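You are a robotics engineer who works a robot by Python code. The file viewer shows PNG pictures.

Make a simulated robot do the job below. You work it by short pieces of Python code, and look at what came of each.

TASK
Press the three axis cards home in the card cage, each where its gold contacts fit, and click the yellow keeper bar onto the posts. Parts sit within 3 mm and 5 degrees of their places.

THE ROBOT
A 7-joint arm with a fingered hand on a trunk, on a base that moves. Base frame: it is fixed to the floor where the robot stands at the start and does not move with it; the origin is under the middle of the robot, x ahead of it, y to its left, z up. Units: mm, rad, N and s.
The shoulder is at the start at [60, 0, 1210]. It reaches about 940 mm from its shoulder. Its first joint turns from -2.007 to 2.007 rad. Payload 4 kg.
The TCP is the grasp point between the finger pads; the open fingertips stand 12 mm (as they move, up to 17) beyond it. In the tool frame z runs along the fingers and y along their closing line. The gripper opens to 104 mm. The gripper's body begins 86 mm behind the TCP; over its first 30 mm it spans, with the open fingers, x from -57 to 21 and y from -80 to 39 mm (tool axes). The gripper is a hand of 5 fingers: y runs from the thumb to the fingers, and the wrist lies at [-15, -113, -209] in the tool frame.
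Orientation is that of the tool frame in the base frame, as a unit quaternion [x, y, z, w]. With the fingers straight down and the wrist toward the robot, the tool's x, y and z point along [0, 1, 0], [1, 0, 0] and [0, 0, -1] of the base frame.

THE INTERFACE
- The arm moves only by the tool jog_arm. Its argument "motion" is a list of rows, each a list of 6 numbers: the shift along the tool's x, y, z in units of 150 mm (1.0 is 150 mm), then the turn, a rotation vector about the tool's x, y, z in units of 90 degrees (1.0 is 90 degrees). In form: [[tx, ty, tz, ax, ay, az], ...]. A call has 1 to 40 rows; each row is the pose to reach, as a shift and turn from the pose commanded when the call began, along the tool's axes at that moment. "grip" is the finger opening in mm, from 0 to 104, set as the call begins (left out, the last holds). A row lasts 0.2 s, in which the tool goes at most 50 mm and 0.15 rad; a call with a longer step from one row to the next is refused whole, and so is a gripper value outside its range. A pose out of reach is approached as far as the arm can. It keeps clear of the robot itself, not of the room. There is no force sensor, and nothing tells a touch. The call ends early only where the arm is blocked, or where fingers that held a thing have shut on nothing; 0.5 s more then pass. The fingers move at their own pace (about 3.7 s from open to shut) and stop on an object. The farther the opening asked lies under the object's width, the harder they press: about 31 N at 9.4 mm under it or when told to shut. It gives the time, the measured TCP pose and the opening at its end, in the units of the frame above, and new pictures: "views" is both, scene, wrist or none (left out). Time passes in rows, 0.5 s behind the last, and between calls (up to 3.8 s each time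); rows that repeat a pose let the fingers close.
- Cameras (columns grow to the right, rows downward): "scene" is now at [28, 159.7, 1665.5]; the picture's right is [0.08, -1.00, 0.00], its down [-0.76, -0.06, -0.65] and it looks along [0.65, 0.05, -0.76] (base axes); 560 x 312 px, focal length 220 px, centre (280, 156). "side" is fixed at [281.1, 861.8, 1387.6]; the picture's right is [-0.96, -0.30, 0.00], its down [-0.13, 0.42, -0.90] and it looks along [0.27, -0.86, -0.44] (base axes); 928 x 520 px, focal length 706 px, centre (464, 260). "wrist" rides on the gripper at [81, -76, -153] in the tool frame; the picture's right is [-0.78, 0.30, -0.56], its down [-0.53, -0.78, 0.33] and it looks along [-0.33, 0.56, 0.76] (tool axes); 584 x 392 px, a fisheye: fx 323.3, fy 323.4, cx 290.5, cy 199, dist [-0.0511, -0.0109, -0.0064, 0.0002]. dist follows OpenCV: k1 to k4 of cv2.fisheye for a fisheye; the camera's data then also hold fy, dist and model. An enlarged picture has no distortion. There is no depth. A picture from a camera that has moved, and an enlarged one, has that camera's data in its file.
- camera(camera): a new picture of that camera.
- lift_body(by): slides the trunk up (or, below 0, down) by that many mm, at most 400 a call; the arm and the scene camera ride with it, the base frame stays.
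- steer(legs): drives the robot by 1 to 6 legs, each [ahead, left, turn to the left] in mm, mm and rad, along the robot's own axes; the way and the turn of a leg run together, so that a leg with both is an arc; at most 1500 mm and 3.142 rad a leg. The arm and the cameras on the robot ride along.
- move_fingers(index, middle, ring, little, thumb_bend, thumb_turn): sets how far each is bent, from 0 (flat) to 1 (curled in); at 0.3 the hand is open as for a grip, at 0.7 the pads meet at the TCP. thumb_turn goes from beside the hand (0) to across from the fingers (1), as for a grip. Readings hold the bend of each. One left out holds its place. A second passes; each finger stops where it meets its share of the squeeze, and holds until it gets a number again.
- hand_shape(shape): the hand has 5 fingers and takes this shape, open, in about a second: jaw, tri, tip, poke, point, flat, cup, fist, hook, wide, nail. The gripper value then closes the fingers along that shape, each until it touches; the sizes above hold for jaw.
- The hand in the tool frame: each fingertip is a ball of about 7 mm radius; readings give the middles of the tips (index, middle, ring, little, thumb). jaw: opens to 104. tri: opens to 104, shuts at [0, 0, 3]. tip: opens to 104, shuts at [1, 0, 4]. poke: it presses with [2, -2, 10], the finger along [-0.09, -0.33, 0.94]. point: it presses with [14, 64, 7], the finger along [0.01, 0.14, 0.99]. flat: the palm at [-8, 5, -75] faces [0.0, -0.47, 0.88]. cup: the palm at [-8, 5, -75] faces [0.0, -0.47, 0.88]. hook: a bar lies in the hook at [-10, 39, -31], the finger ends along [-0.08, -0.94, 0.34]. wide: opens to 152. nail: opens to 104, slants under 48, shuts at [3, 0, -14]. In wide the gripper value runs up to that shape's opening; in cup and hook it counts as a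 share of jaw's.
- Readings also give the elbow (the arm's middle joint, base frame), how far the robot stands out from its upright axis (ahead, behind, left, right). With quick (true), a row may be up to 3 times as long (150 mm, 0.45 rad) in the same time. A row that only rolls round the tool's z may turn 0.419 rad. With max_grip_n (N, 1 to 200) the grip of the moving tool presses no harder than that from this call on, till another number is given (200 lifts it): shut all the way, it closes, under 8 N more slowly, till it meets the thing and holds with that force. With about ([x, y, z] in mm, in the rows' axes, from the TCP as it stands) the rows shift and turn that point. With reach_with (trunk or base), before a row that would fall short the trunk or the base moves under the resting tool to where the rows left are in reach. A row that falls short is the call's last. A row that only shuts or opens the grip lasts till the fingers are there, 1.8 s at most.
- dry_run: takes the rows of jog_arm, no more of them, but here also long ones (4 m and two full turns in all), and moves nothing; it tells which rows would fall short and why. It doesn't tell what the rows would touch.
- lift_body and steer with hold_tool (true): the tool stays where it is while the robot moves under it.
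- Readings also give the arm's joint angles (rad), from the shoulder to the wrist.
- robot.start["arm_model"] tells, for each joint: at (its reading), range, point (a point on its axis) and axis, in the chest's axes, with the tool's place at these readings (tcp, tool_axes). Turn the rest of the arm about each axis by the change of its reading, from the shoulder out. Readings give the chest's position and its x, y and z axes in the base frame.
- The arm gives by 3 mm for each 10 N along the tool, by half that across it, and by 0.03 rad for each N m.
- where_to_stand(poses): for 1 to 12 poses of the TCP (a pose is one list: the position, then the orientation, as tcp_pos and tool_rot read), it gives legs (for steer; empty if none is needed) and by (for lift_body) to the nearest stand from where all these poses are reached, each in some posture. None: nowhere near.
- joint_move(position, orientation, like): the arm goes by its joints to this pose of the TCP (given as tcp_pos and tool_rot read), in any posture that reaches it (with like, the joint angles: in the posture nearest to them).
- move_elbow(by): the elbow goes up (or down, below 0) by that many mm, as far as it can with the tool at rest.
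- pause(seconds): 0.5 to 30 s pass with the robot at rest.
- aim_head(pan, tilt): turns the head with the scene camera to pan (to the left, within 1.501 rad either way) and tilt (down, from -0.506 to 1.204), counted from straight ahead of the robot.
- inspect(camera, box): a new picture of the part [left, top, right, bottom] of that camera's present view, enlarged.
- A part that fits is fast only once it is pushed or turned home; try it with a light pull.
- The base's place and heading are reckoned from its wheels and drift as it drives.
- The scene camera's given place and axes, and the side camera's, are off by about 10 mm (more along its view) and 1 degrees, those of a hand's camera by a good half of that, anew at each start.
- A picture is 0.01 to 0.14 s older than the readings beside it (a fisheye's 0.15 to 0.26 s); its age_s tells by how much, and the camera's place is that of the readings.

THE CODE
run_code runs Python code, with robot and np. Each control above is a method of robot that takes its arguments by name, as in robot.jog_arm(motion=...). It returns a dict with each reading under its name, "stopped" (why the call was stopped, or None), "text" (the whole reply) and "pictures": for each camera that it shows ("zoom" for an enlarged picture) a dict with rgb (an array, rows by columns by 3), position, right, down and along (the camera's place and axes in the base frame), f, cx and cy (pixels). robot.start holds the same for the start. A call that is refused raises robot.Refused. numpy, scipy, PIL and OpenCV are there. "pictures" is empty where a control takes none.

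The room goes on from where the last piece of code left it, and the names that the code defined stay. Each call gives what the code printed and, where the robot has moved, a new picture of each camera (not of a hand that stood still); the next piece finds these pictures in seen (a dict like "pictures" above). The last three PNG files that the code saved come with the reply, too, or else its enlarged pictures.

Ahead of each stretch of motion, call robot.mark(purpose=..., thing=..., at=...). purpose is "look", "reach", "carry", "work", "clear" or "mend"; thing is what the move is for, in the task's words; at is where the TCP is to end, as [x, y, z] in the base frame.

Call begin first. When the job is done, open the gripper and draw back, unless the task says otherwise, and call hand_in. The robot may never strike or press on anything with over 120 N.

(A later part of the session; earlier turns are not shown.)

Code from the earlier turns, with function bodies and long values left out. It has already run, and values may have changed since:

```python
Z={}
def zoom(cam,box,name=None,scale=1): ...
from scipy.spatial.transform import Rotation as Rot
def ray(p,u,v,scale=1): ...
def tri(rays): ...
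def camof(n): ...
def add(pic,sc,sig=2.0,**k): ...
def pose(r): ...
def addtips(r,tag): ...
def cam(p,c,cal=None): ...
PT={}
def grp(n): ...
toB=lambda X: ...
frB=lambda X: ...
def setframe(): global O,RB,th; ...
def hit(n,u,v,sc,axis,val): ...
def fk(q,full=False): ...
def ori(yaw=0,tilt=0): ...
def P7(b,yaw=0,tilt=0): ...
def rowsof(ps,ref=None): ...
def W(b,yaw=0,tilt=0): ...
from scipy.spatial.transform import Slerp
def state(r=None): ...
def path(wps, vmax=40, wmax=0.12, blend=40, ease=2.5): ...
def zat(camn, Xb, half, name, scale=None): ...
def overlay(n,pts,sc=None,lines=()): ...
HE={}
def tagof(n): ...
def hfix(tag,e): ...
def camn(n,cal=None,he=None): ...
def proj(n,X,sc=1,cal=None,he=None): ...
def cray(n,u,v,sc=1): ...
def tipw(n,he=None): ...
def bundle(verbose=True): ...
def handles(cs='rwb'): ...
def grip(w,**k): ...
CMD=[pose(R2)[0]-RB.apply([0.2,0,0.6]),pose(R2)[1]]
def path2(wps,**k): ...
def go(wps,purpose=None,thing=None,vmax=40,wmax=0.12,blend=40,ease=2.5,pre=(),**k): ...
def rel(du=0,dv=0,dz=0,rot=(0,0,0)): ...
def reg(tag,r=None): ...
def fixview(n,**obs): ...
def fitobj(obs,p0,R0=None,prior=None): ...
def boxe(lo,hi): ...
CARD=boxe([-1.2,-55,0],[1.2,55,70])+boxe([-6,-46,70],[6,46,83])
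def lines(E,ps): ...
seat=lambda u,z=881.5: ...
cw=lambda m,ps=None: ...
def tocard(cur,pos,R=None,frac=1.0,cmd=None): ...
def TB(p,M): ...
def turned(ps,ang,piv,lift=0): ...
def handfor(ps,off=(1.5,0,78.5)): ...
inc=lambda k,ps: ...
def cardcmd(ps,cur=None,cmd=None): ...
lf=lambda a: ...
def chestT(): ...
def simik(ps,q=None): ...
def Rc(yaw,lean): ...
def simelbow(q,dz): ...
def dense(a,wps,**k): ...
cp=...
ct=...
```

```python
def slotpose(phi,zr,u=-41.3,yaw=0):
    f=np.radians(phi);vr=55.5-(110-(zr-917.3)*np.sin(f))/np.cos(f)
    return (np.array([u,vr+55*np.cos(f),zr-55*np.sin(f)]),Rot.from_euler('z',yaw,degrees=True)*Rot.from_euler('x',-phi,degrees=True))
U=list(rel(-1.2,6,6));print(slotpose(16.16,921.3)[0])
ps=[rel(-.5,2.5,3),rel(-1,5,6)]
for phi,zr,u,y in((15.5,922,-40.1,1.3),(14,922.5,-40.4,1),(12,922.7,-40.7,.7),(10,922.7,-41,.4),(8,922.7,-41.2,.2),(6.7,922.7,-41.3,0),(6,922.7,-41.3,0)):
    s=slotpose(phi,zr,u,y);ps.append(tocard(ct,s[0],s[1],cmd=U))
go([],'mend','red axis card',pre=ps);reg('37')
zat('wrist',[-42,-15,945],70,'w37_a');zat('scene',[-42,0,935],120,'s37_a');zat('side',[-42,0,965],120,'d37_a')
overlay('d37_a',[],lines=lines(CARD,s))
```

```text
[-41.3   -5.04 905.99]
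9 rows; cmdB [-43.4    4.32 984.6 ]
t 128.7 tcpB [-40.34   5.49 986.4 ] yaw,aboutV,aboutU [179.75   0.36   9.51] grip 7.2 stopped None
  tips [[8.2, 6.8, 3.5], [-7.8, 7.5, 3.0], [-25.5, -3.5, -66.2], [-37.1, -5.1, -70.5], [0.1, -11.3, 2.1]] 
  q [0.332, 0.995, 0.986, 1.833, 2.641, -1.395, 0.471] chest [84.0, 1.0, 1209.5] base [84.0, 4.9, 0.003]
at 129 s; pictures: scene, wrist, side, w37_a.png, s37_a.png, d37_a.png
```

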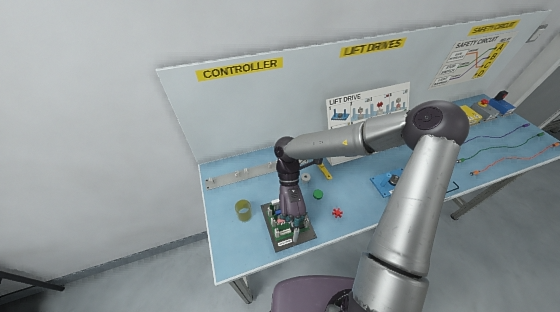

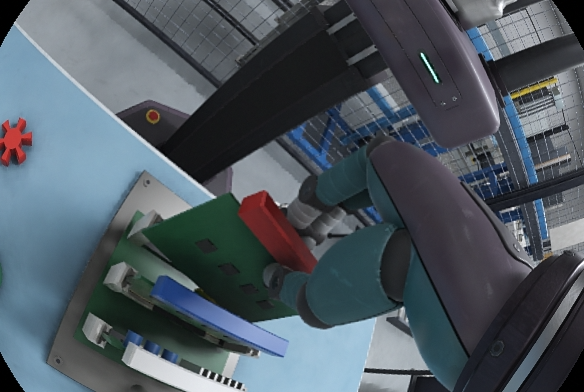

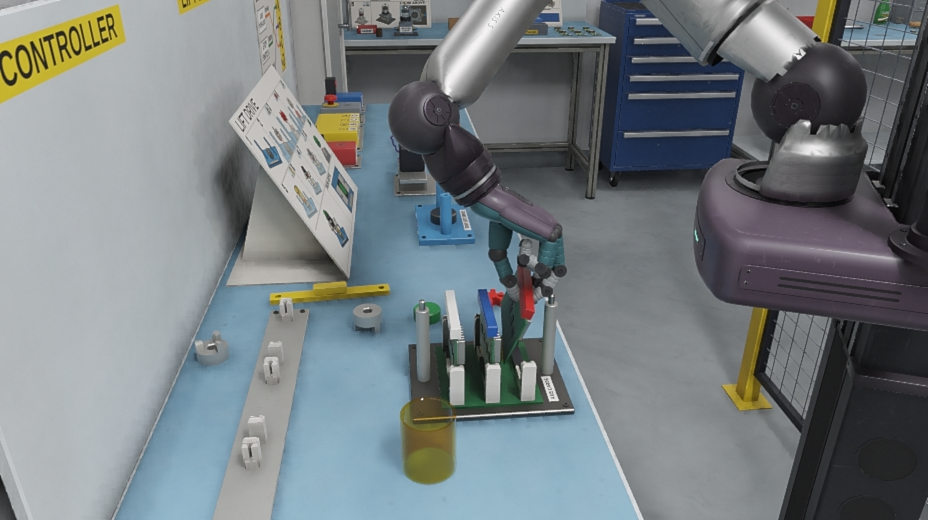

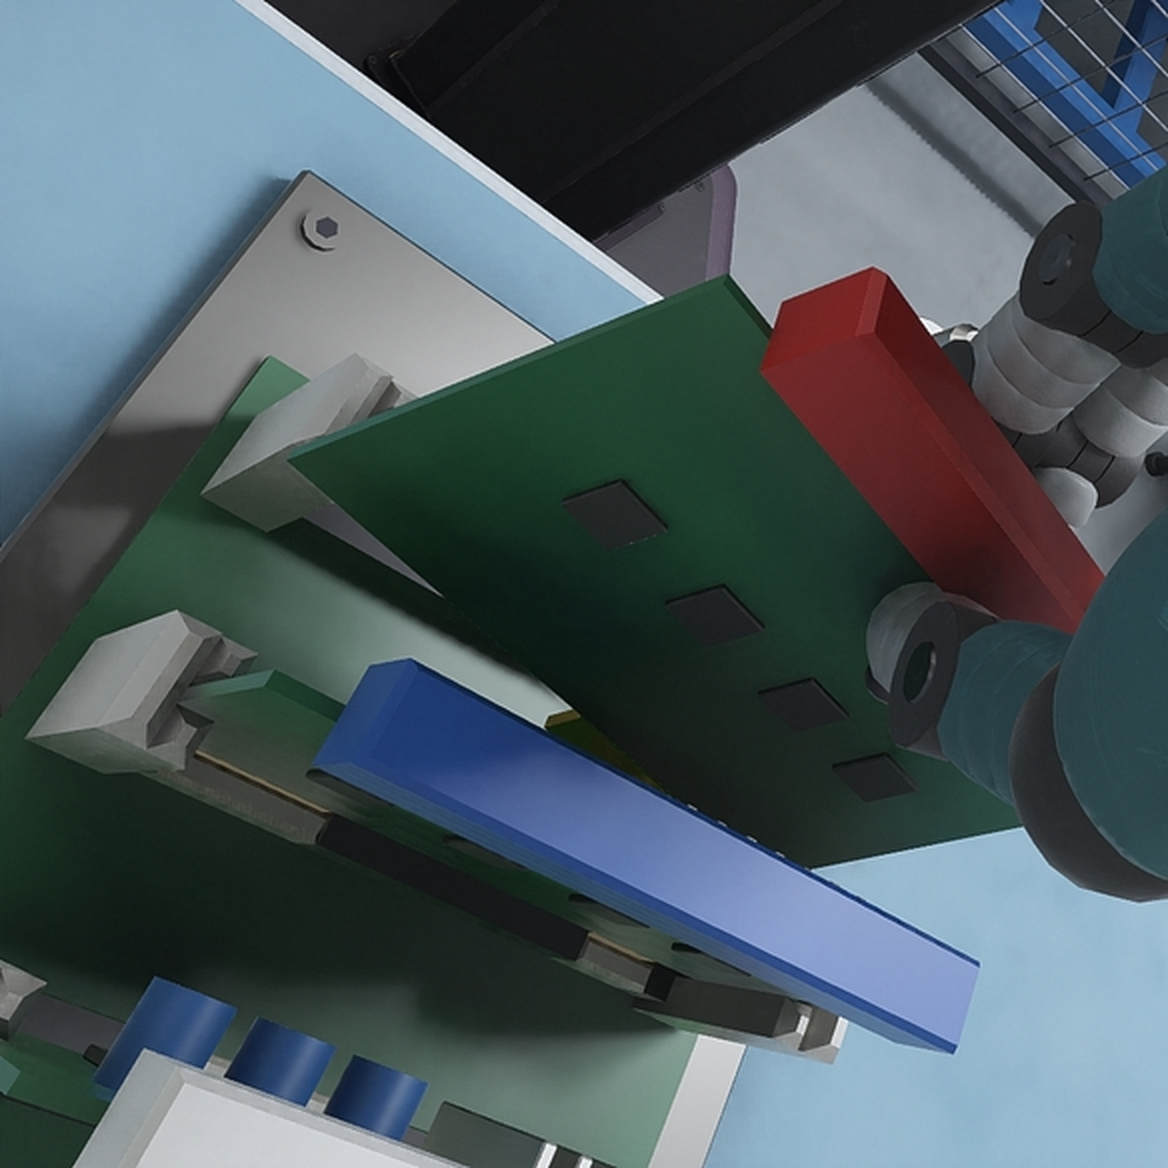

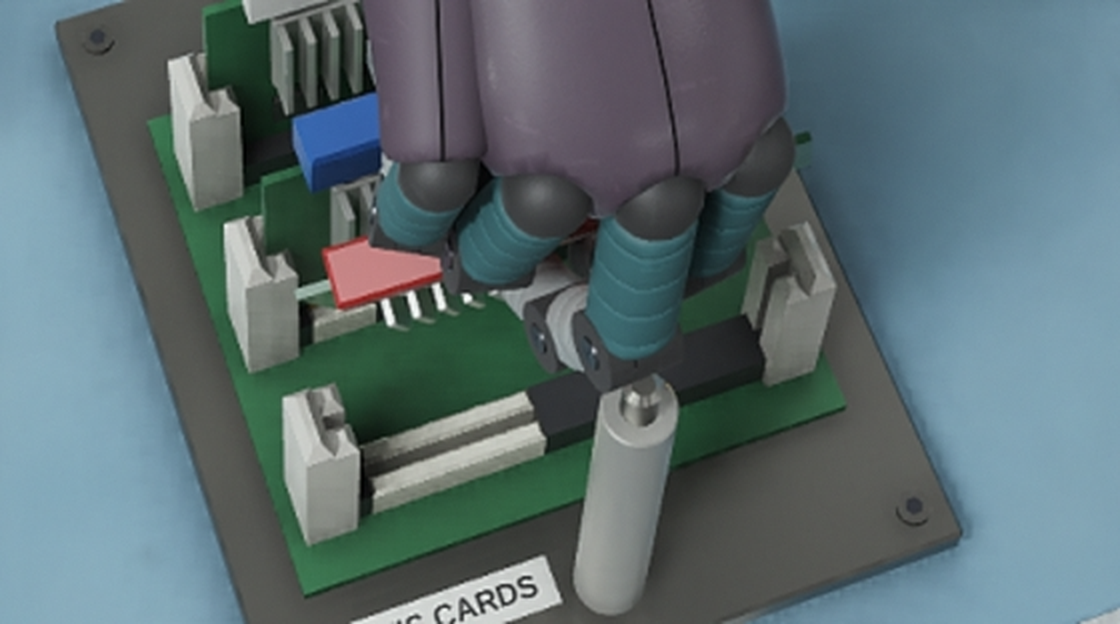

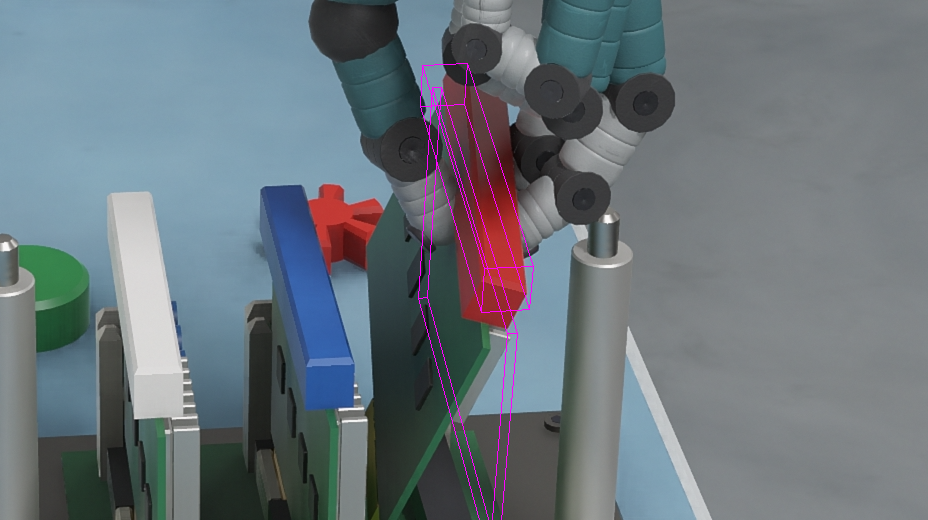

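```python
fixview('w37_a',scrNR=(326,227),k1=(412,657),k2=(980,964),k3=(954,1054),k5=(309,767))
fixview('s37_a',scrFL=(98,37),scrNR=(913,506))
zat('side',[-30,20,935],110,'d37_b');zat('side',[-40,5,982],45,'d37_c')
ct=fitobj([('d37_a',[-1.2,55,70],(489,352)),('d37_a',[-6,46,70],(506,329)),('d37_a',[6,46,70],(461,318)),('d37_a',[-6,46,83],(526,293)),('d37_a',[6,46,83],(481,283)),('d37_a',[1.2,-55,0],(366,245)),
('s37_a',[-6,46,83],(338,307)),('s37_a',[6,46,83],(322,253)),('s37_a',[-1.2,55,70],(300,301)),
('w37_a',[6,-46,70],(760,373)),('w37_a',[-6,-46,83],(876,266)),('w37_a',[-1.2,-55,70],(729,274)),('w37_a',[1.2,-55,0],(288,460)),('w37_a',[-6,-46,70],(780,303)),('w37_a',[6,-46,83],(867,334))],[-20,-10,920],Rot.from_euler('xy',[-18,-18],degrees=True))
print(ct[1].as_euler('xyz',degrees=True));print(ct[1].as_matrix().T)
for k in 'TIM':print(k,inc(k+'37',ct),toB(tipw(k+'37')))
for m in([0,55,0],[0,-55,0],[0,47,-8],[0,5,-8],[0,55,30],[0,46,77],[0,-46,77]):print(m,cw(m,ct))
overlay('d37_b',[],lines=lines(CARD,ct));overlay('s37_a',[],lines=lines(CARD,ct))
```

```text
hand err [-3.17 -0.68  0.22] [-0.24 -0.09 -0.11] res 4.676961787162099
shift s37_a [[ 2.76 -2.88]
 [ 0.27 -2.7 ]]
pos [-21.22 -10.86 922.27] rot(u,v,z) [ 4.25  0.14 -0.46] res [2.6 1.3 0.7 1.4 1.4 1.8 2.5 5.  4.4 0.8 1.1 1.4 7.4 2.3 7.2]
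[-13.53 -17.79  -1.83]
[[ 0.95 -0.03  0.31]
 [ 0.1   0.97 -0.22]
 [-0.29  0.24  0.93]]
T [ 8.06  0.38 64.62] [-32.22   4.99 984.47]
I [-9.78 -8.34 65.61] [-50.37  -2.68 981.88]
M [-9.89  6.15 72.46] [-50.97  13.03 984.95]
[0, 55, 0] [-15.58  42.46 910.01]
[0, -55, 0] [-26.86 -64.18 934.53]
[0, 47, -8] [-14.09  32.75 904.39]
[0, 5, -8] [-18.39  -7.96 913.75]
[0, 55, 30] [-24.27  49.76 937.79]
[0, 46, 77] [-38.79  52.47 983.3 ]
[0, -46, 77] [ -48.23  -36.72 1003.8 ]
at 129 s; pictures: d37_c.png, d37_b.png, s37_a.png
```

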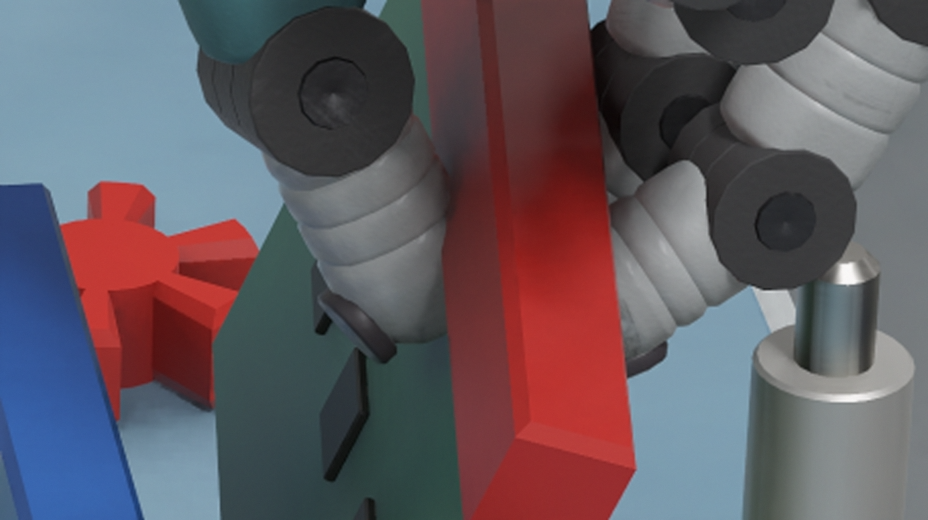

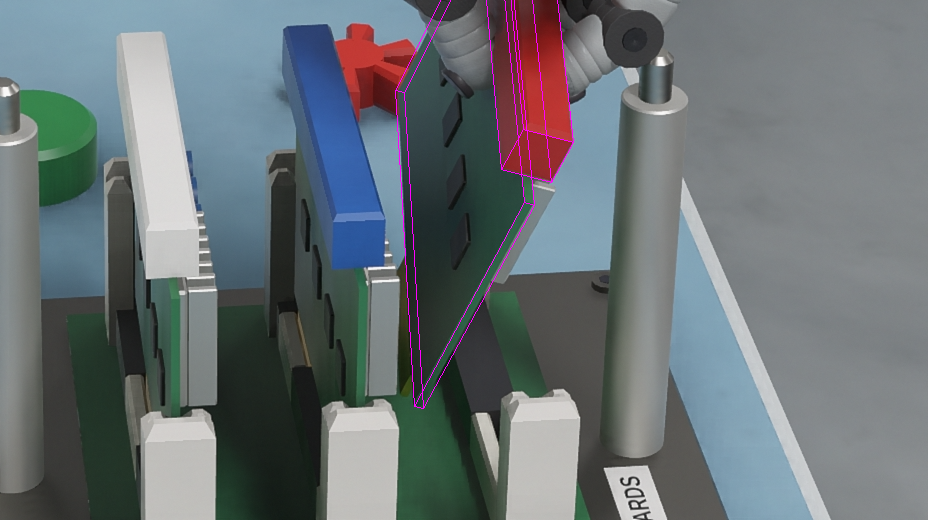

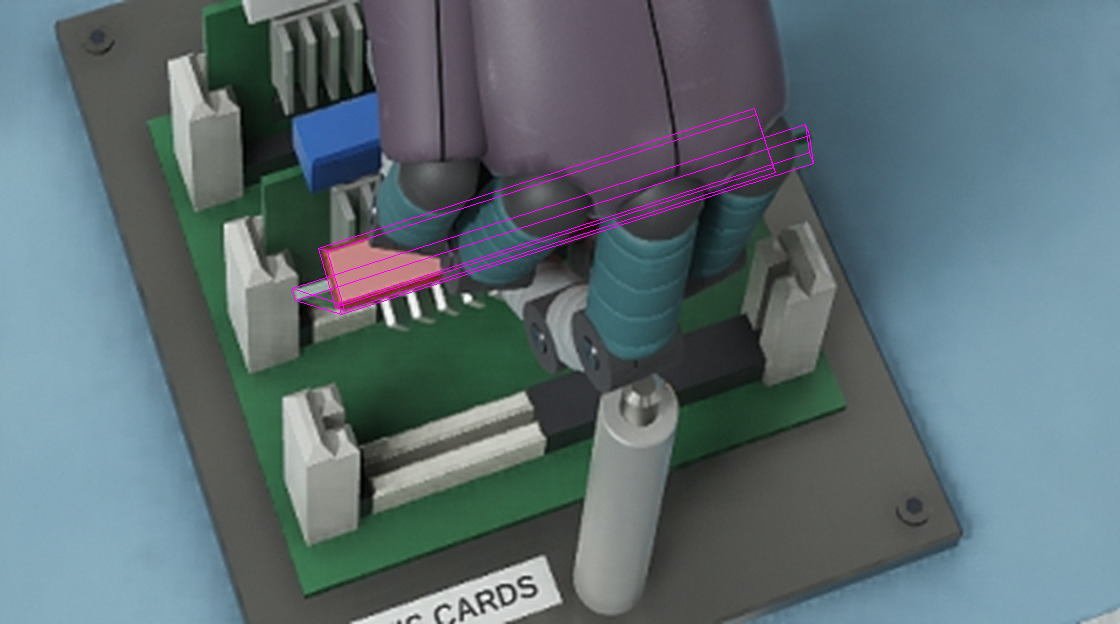

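```python
C3=list(CMD)
tg=(np.array([-40,-1,935.]),Rot.from_euler('x',-2,degrees=True));sl=Slerp([0,1],Rot.concatenate([ct[1],tg[1]]))
hg=np.array([0,0,68.]);g0=cw(hg,ct);g1=cw(hg,tg);ps=[]
for f,fz in((0.02,.1),(.06,.3),(.13,.5),(.23,.7),(.35,.85),(.48,.95),(.61,1),(.74,1),(.85,1),(.93,1),(.98,1),(1,1)):
    g=g0+(g1-g0)*np.array([f,f,fz]);R=sl(f);s=(g-R.apply(hg),R);ps.append(tocard(ct,*s,cmd=C3))
    print(cw([0,55,0],s),cw([0,47,-8],s),cw([0,-55,0],s))
tx=robot.dry_run(motion=rowsof(ps+[tocard(ct,[-41,0,895],cmd=C3)]))['text'];print(tx)
if tx.startswith('every'):
    go([],'mend','red axis card',pre=ps);reg('38')
    zat('wrist',[-42,-10,945],80,'w38_a');zat('scene',[-42,0,945],120,'s38_a');zat('side',[-42,0,965],130,'d38_a')
```

```text
[-16.07  42.71 911.79] [-14.6   33.03 906.11] [-27.07 -64.04 935.93]
[-17.05  43.21 915.34] [-15.62  33.58 909.57] [-27.49 -63.76 938.74]
[-18.77  44.09 918.95] [-17.43  34.55 913.01] [-28.25 -63.26 941.03]
[-21.23  45.32 922.67] [-20.01  35.92 916.51] [-29.38 -62.51 942.82]
[-24.18  46.78 925.7 ] [-23.13  37.54 919.26] [-30.82 -61.58 943.46]
[-27.38  48.31 928.05] [-26.51  39.26 921.32] [-32.48 -60.52 943.15]
[-30.57  49.81 929.69] [-29.9   40.94 922.7 ] [-34.23 -59.43 942.08]
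[-33.74  51.25 930.64] [-33.28  42.57 923.39] [-36.07 -58.31 940.23]
[-36.4   52.43 931.58] [-36.14  43.92 924.13] [-37.69 -57.33 938.77]
[-38.33  53.26 932.35] [-38.2   44.87 924.76] [-38.91 -56.61 937.76]
[-39.52  53.77 932.87] [-39.49  45.46 925.19] [-39.69 -56.15 937.16]
[-40.    53.97 933.08] [-40.    45.69 925.36] [-40.   -55.97 936.92]
every row is in reach
fingertips at the last pose, as now bent (base frame): [[421.0, 123.0, 959.0], [415.0, 136.0, 966.0], [449.0, 140.0, 1029.0], [448.0, 150.0, 1037.0], [434.0, 138.0, 958.0]]
12 rows; cmdB [ -42.52   -0.07 1002.82]
t 131.9 tcpB [ -41.79    1.54 1001.3 ] yaw,aboutV,aboutU [178.38  17.98  21.64] grip 6.9 stopped None
  tips [[8.2, 6.8, 3.5], [-10.2, 8.4, 3.4], [-25.5, -3.5, -66.2], [-37.1, -5.1, -70.5], [0.1, -11.3, 2.1]] 
  q [0.339, 1.208, 1.023, 1.6, 2.733, -1.754, 0.34] chest [84.3, 1.0, 1210.0] base [84.0, 4.9, 0.003]
at 132 s; pictures: scene, wrist, side, w38_a.png, s38_a.png, d38_a.png
```

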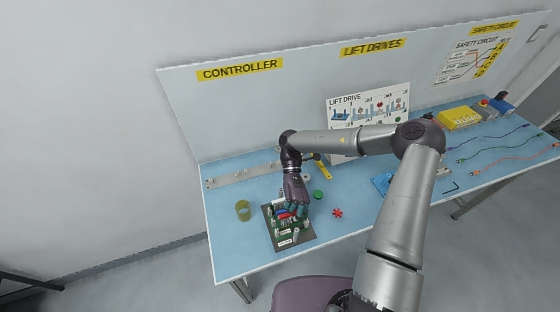

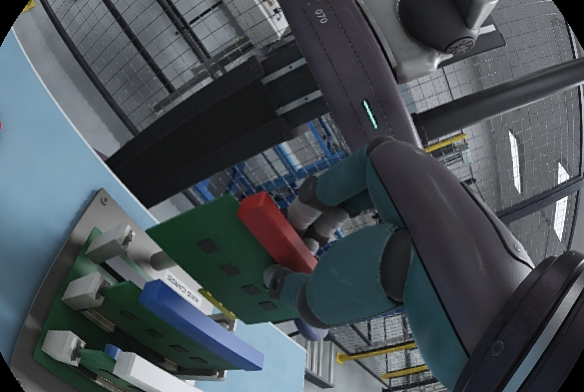

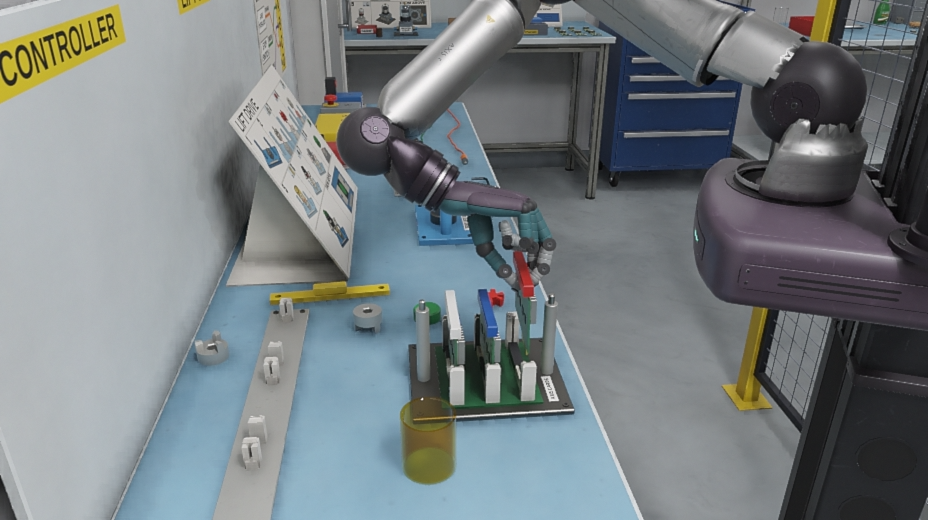

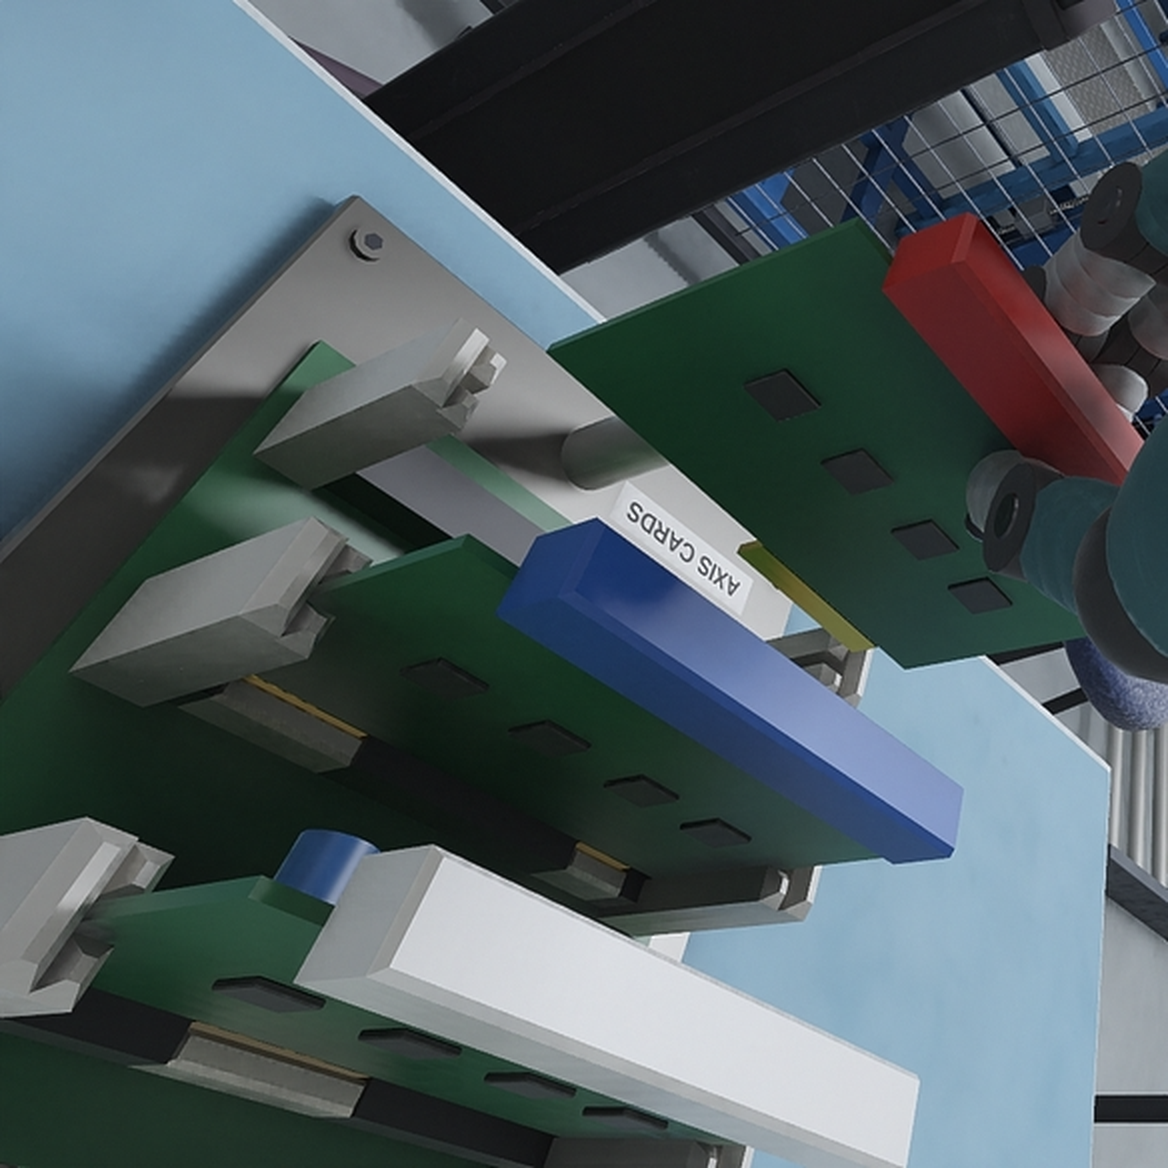

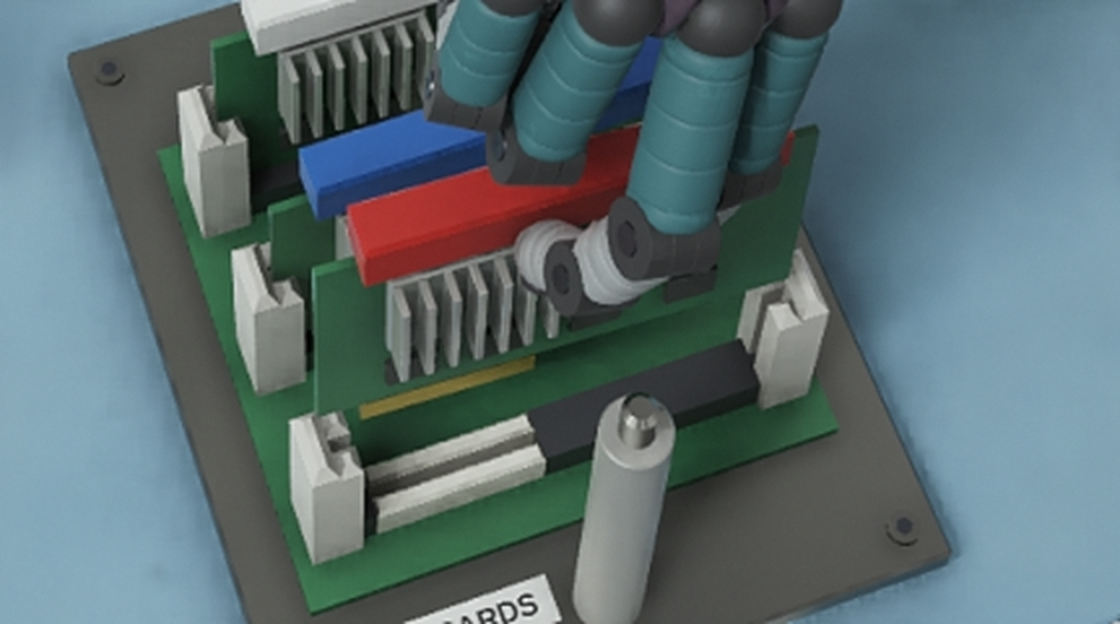

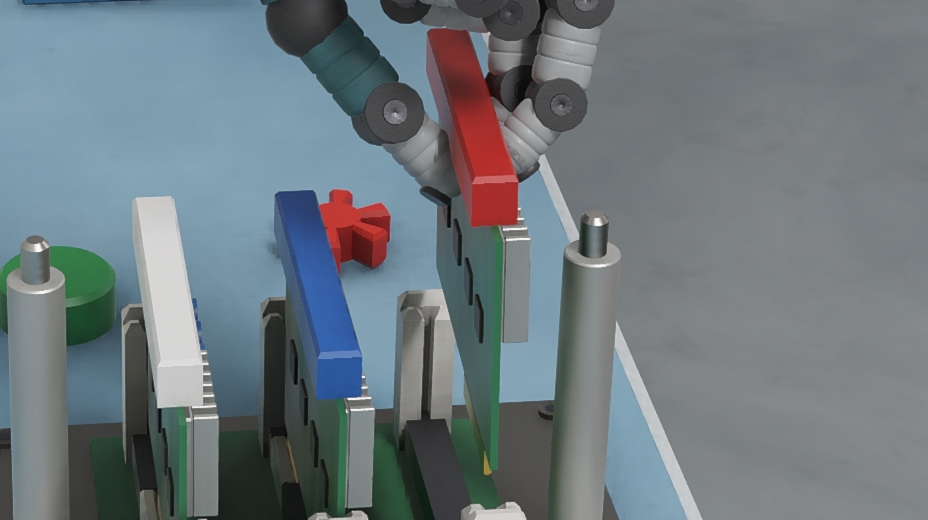

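```python
fixview('w38_a',scrNR=(373,241),k1=(598,518),k2=(964,792),k3=(953,856),k5=(498,612),k4=(920,1080))
fixview('s38_a',scrFL=(109,68),scrNR=(904,525))
cp=fitobj([('d38_a',[-1.2,55,0],(498,470)),('d38_a',[-1.2,55,70],(503,241)),('d38_a',[-6,46,70],(517,224)),('d38_a',[6,46,70],(471,226)),('d38_a',[-6,46,83],(518,180)),('d38_a',[6,46,83],(472,182)),('d38_a',[6,-46,83],(427,32)),('d38_a',[1.2,-55,0],(437,254)),
('s38_a',[-1.2,55,0],(317,415)),('s38_a',[-1.2,55,70],(313,274)),('s38_a',[-1.2,-55,70],(820,131)),('s38_a',[-6,46,70],(364,286)),('s38_a',[6,46,83],(348,205)),('s38_a',[-1.2,-55,0],(789,279)),
('w38_a',[6,-46,70],(882,290)),('w38_a',[-6,-46,83],(972,212)),('w38_a',[-1.2,-55,70],(861,217)),('w38_a',[1.2,55,0],(905,668)),('w38_a',[1.2,-55,0],(546,353))],[-42,0,935])
for m in([0,55,0],[0,-55,0]):print(m,cw(m,cp))
for nm,a in {'BL':[cray('d38_a',498,470),cray('s38_a',317,415,2),cray('w38_a',905,668,2)],'BR':[cray('d38_a',437,254),cray('s38_a',789,279,2),cray('w38_a',546,353,2)],
'blue handle L':[cray('d38_a',361,397),cray('s38_a',317,219,2)],'blue board L':[cray('d38_a',347,415),cray('s38_a',269,211,2)],'white board L':[cray('d38_a',186,423),cray('s38_a',211,45,2)],
'guideL outer':[cray('d_c3',658,149),cray('s38_a',310,484,2)],'guideR outer':[cray('d_c2',366,257),cray('s38_a',828,312,2)]}.items():
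    x,e=tri(a);print(nm,toB(x),e)
zat('scene',[-41,50,925],45,'s38_L');zat('scene',[-41,-50,925],45,'s38_R');zat('wrist',[-41,-54,925],22,'w38_R')
GU=[(a+[0,0,0],b) for s_ in(1,-1) for a,b in boxe([-7.7,s_*55.5,900],[7.7,s_*61.5,917.3])+boxe([-1.5,s_*50,900],[1.5,s_*55.5,916.5])]
gl=lines(GU,(np.array([-41.3,0.3,0]),Rot.identity()))
for n in('s38_L','s38_R'):
    Z[n]=dict(Z[n]);k=Z[n]['f']/Z['s38_a']['f']
    Z[n]['cx']+=0.8*k;Z[n]['cy']-=1.3*k
for n in('s38_L','s38_R','w38_R'):overlay(n,[],lines=lines(CARD[:12],cp)+gl)
```

```text
hand err [-3.82 -2.14  0.41] [-0.03 -0.12  0.26] res 4.948094232147923
shift s38_a [[ 2.17 -3.53]
 [ 0.4  -3.55]]
pos [-42.58   3.21 933.92] rot(u,v,z) [ 0.26  1.61 -2.09] res [ 1.8  1.4  0.4  0.6  0.4  0.2  1.4 13.8  4.4  0.3  2.3  2.7  4.2  1.5  2.   2.3  3.1  1.7  2.5]
[0, 55, 0] [-40.57  58.17 934.14]
[0, -55, 0] [-44.59 -51.75 933.69]
BL [-40.72  58.11 934.23] [0.6, 0.4, 0.9]
BR [-44.3  -52.35 935.65] [2.1, 2.2, 1.8]
blue handle L [ -5.72  45.77 951.78] [0.0, 0.0]
blue board L [ -0.64  55.22 952.38] [0.1, 0.1]
white board L [ 42.02  55.16 952.51] [0.1, 0.1]
guideL outer [-49.23  62.31 918.33] [0.2, 0.2]
guideR outer [-50.07 -61.71 916.16] [0.7, 0.7]
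at 132 s; pictures: s38_L.png, s38_R.png, w38_R.png
```

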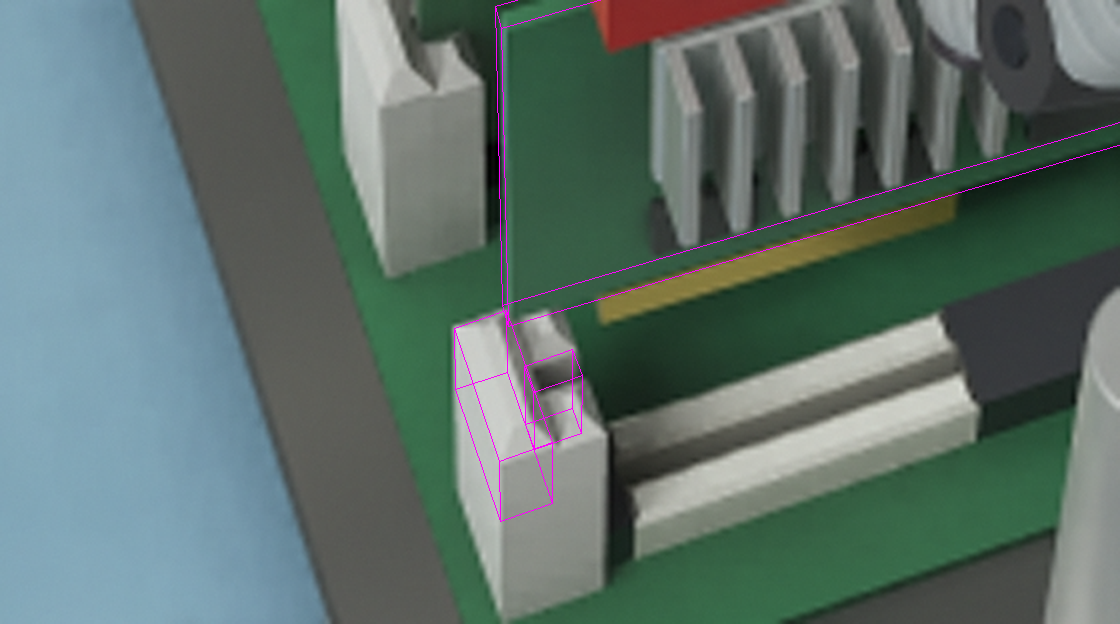

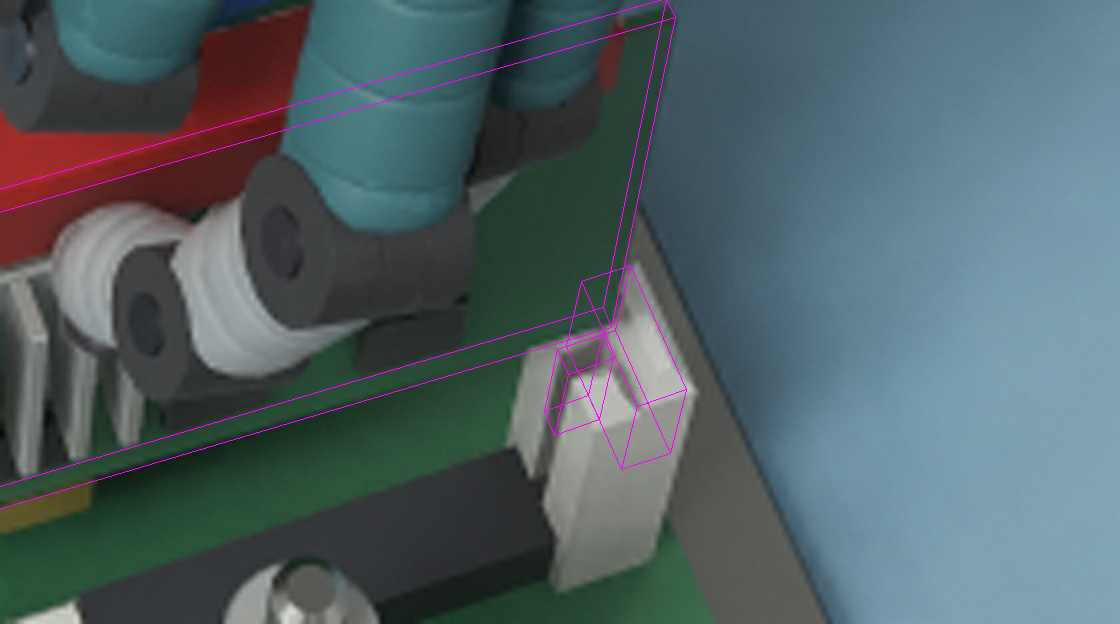

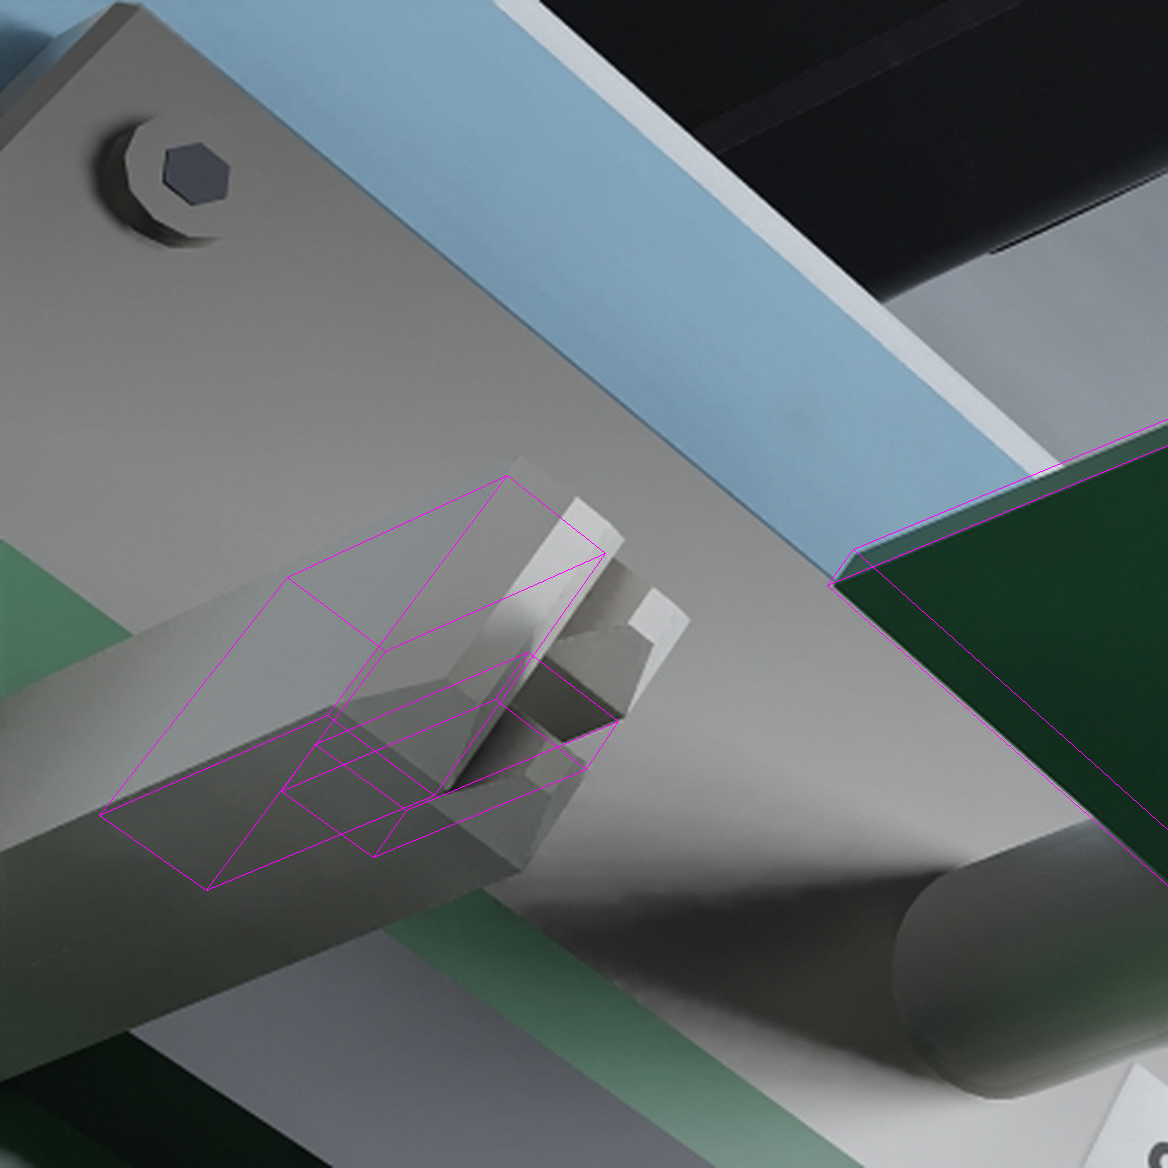

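```python
def bycorner(L,phi,roll=0):
    R=Rot.from_euler('xy',[-phi,roll],degrees=True);return (np.array(L,float)-R.apply([0,55,0]),R)
tg=bycorner([-41.2,54.2,919.5],3,0.3)
go([tocard(cp,*bycorner([-41.2,54.2,926],2.5,0.3)),tocard(cp,*tg)],vmax=4,wmax=.02,blend=3,ease=1.2);reg('39')
def cornerviews(t,ps):
    zat('scene',[-41,0,920],95,'s%s_a'%t);zat('side',[-41,0,930],110,'d%s_a'%t);zat('wrist',[-41,-54,922],22,'w%s_R'%t)
    n='s%s_a'%t;Z[n]=dict(Z[n]);k=Z[n]['f']/Z['s38_a']['f'];Z[n]['cx']+=0.8*k;Z[n]['cy']-=1.3*k
    for n in('s%s_a'%t,'d%s_a'%t,'w%s_R'%t):overlay(n,['scrNR','scrFL'],lines=lines([(a,b) for a,b in CARD[:12] if a[2]==0 and b[2]==0 and a[1]==b[1]]+[(a,b) for a,b in CARD[:12] if a[2]==70 and b[2]==70 and a[1]==b[1]],ps))
HE['39']=HE['38'];cornerviews('39',tg)
```

```text
6 rows; cmdB [-42.58  -0.11 991.35]
t 133.5 tcpB [-41.53   2.41 992.2 ] yaw,aboutV,aboutU [-179.23   17.62   18.06] grip 6.9 stopped None
  tips [[8.1, 5.9, 3.2], [-10.2, 8.4, 3.4], [-25.5, -3.5, -66.2], [-37.1, -5.1, -70.5], [0.1, -11.3, 2.1]] 
  q [0.304, 1.204, 1.005, 1.609, 2.691, -1.737, 0.356] chest [84.3, 1.0, 1210.0] base [84.0, 4.9, 0.003]
at 134 s; pictures: scene, wrist, side, s39_a.png, d39_a.png, w39_R.png
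```

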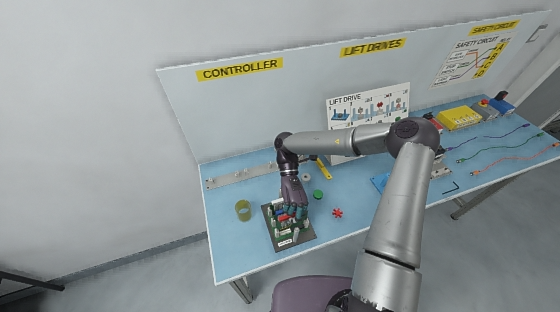

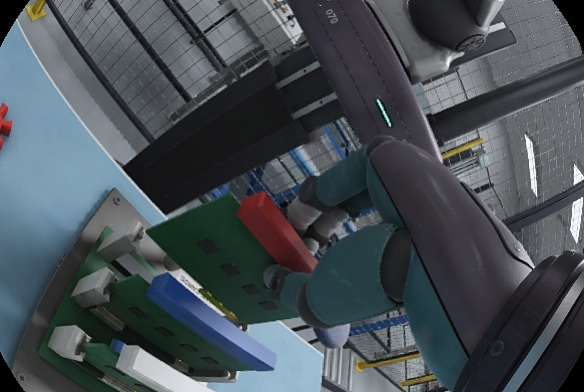

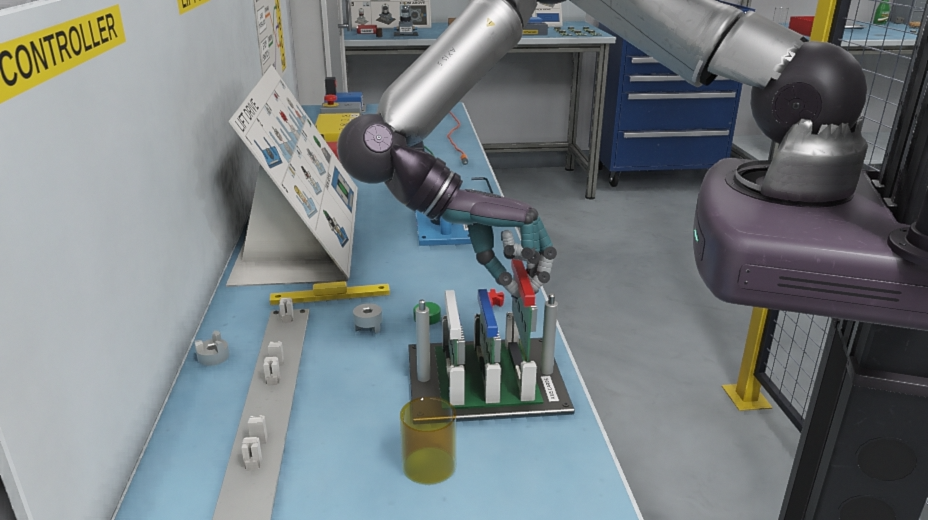

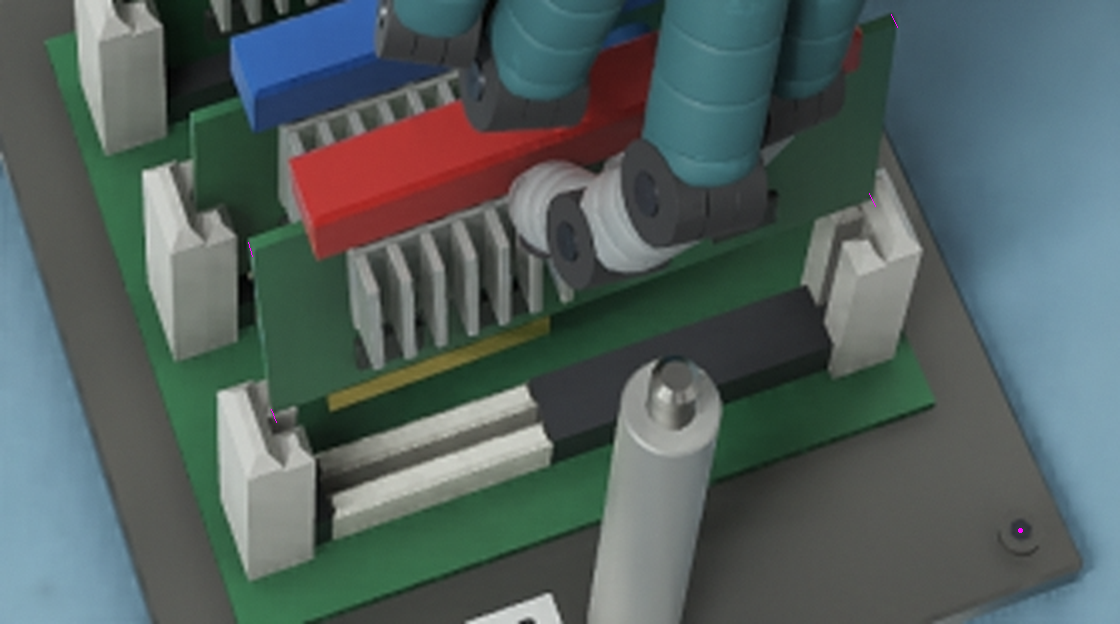

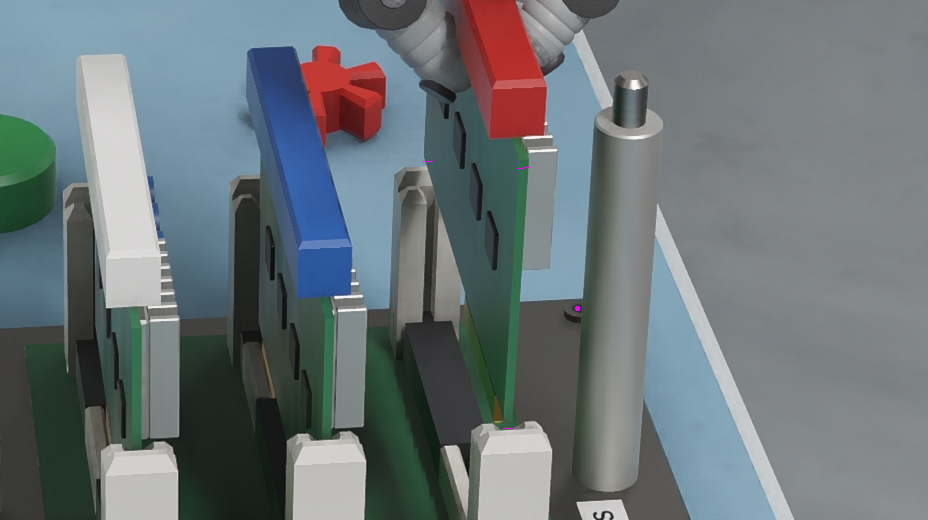

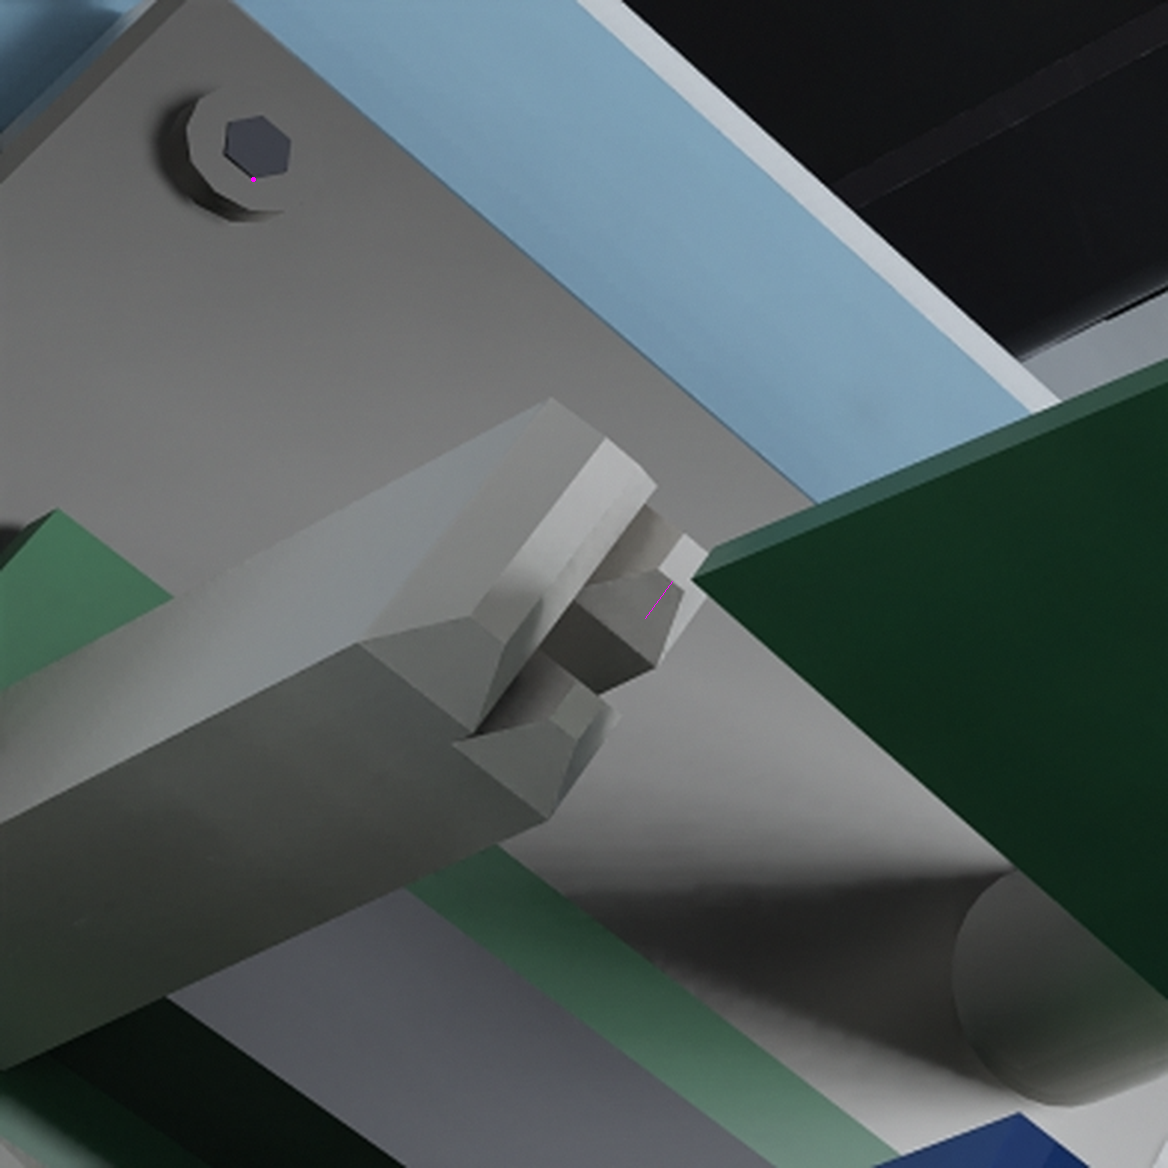

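```python
for k,(uv,z) in {'g1':((331,705),917.3),'g2':((521,871),916.5),'g3':((620,719),916.5)}.items():PT[k]=frB(hit('w38_R',*uv,2,2,z));print(k,toB(PT[k]))
fixview('w39_R',scrNR=(258,147),g1=(358,642),g2=(549,819),g3=(655,667))
x,e=tri([cray('d39_a',424,160),cray('w39_R',690,579,2)]);print('BR back corner',toB(x),e)
go([],pre=[rel(0,0.2,-z) for z in(1.5,3,4.5,6)]);reg('40');HE['40']=HE['39']
cornerviews('40',bycorner([-41.2,54.8,914],3,0.3))
```

```text
g1 [-34.12 -61.35 917.3 ]
g2 [-33.62 -49.6  916.5 ]
g3 [-42.98 -49.72 916.5 ]
hand err [-2.   -0.86  1.18] [-0.17 -0.33  0.23] res 3.8893203196685135
BR back corner [-40.12 -54.16 926.84] [0.3, 0.3]
4 rows; cmdB [-42.58   0.09 985.35]
t 134.7 tcpB [-42.16   2.46 986.7 ] yaw,aboutV,aboutU [-179.23   17.62   18.06] grip 6.9 stopped None
  tips [[9.6, 6.2, 3.0], [-9.0, 7.6, 2.4], [-25.5, -3.5, -66.2], [-37.1, -5.1, -70.5], [-1.6, -10.8, 2.6]] 
  q [0.298, 1.216, 0.998, 1.606, 2.683, -1.728, 0.353] chest [84.3, 1.0, 1210.0] base [84.0, 4.9, 0.003]
at 135 s; pictures: scene, wrist, side, s40_a.png, d40_a.png, w40_R.png
```

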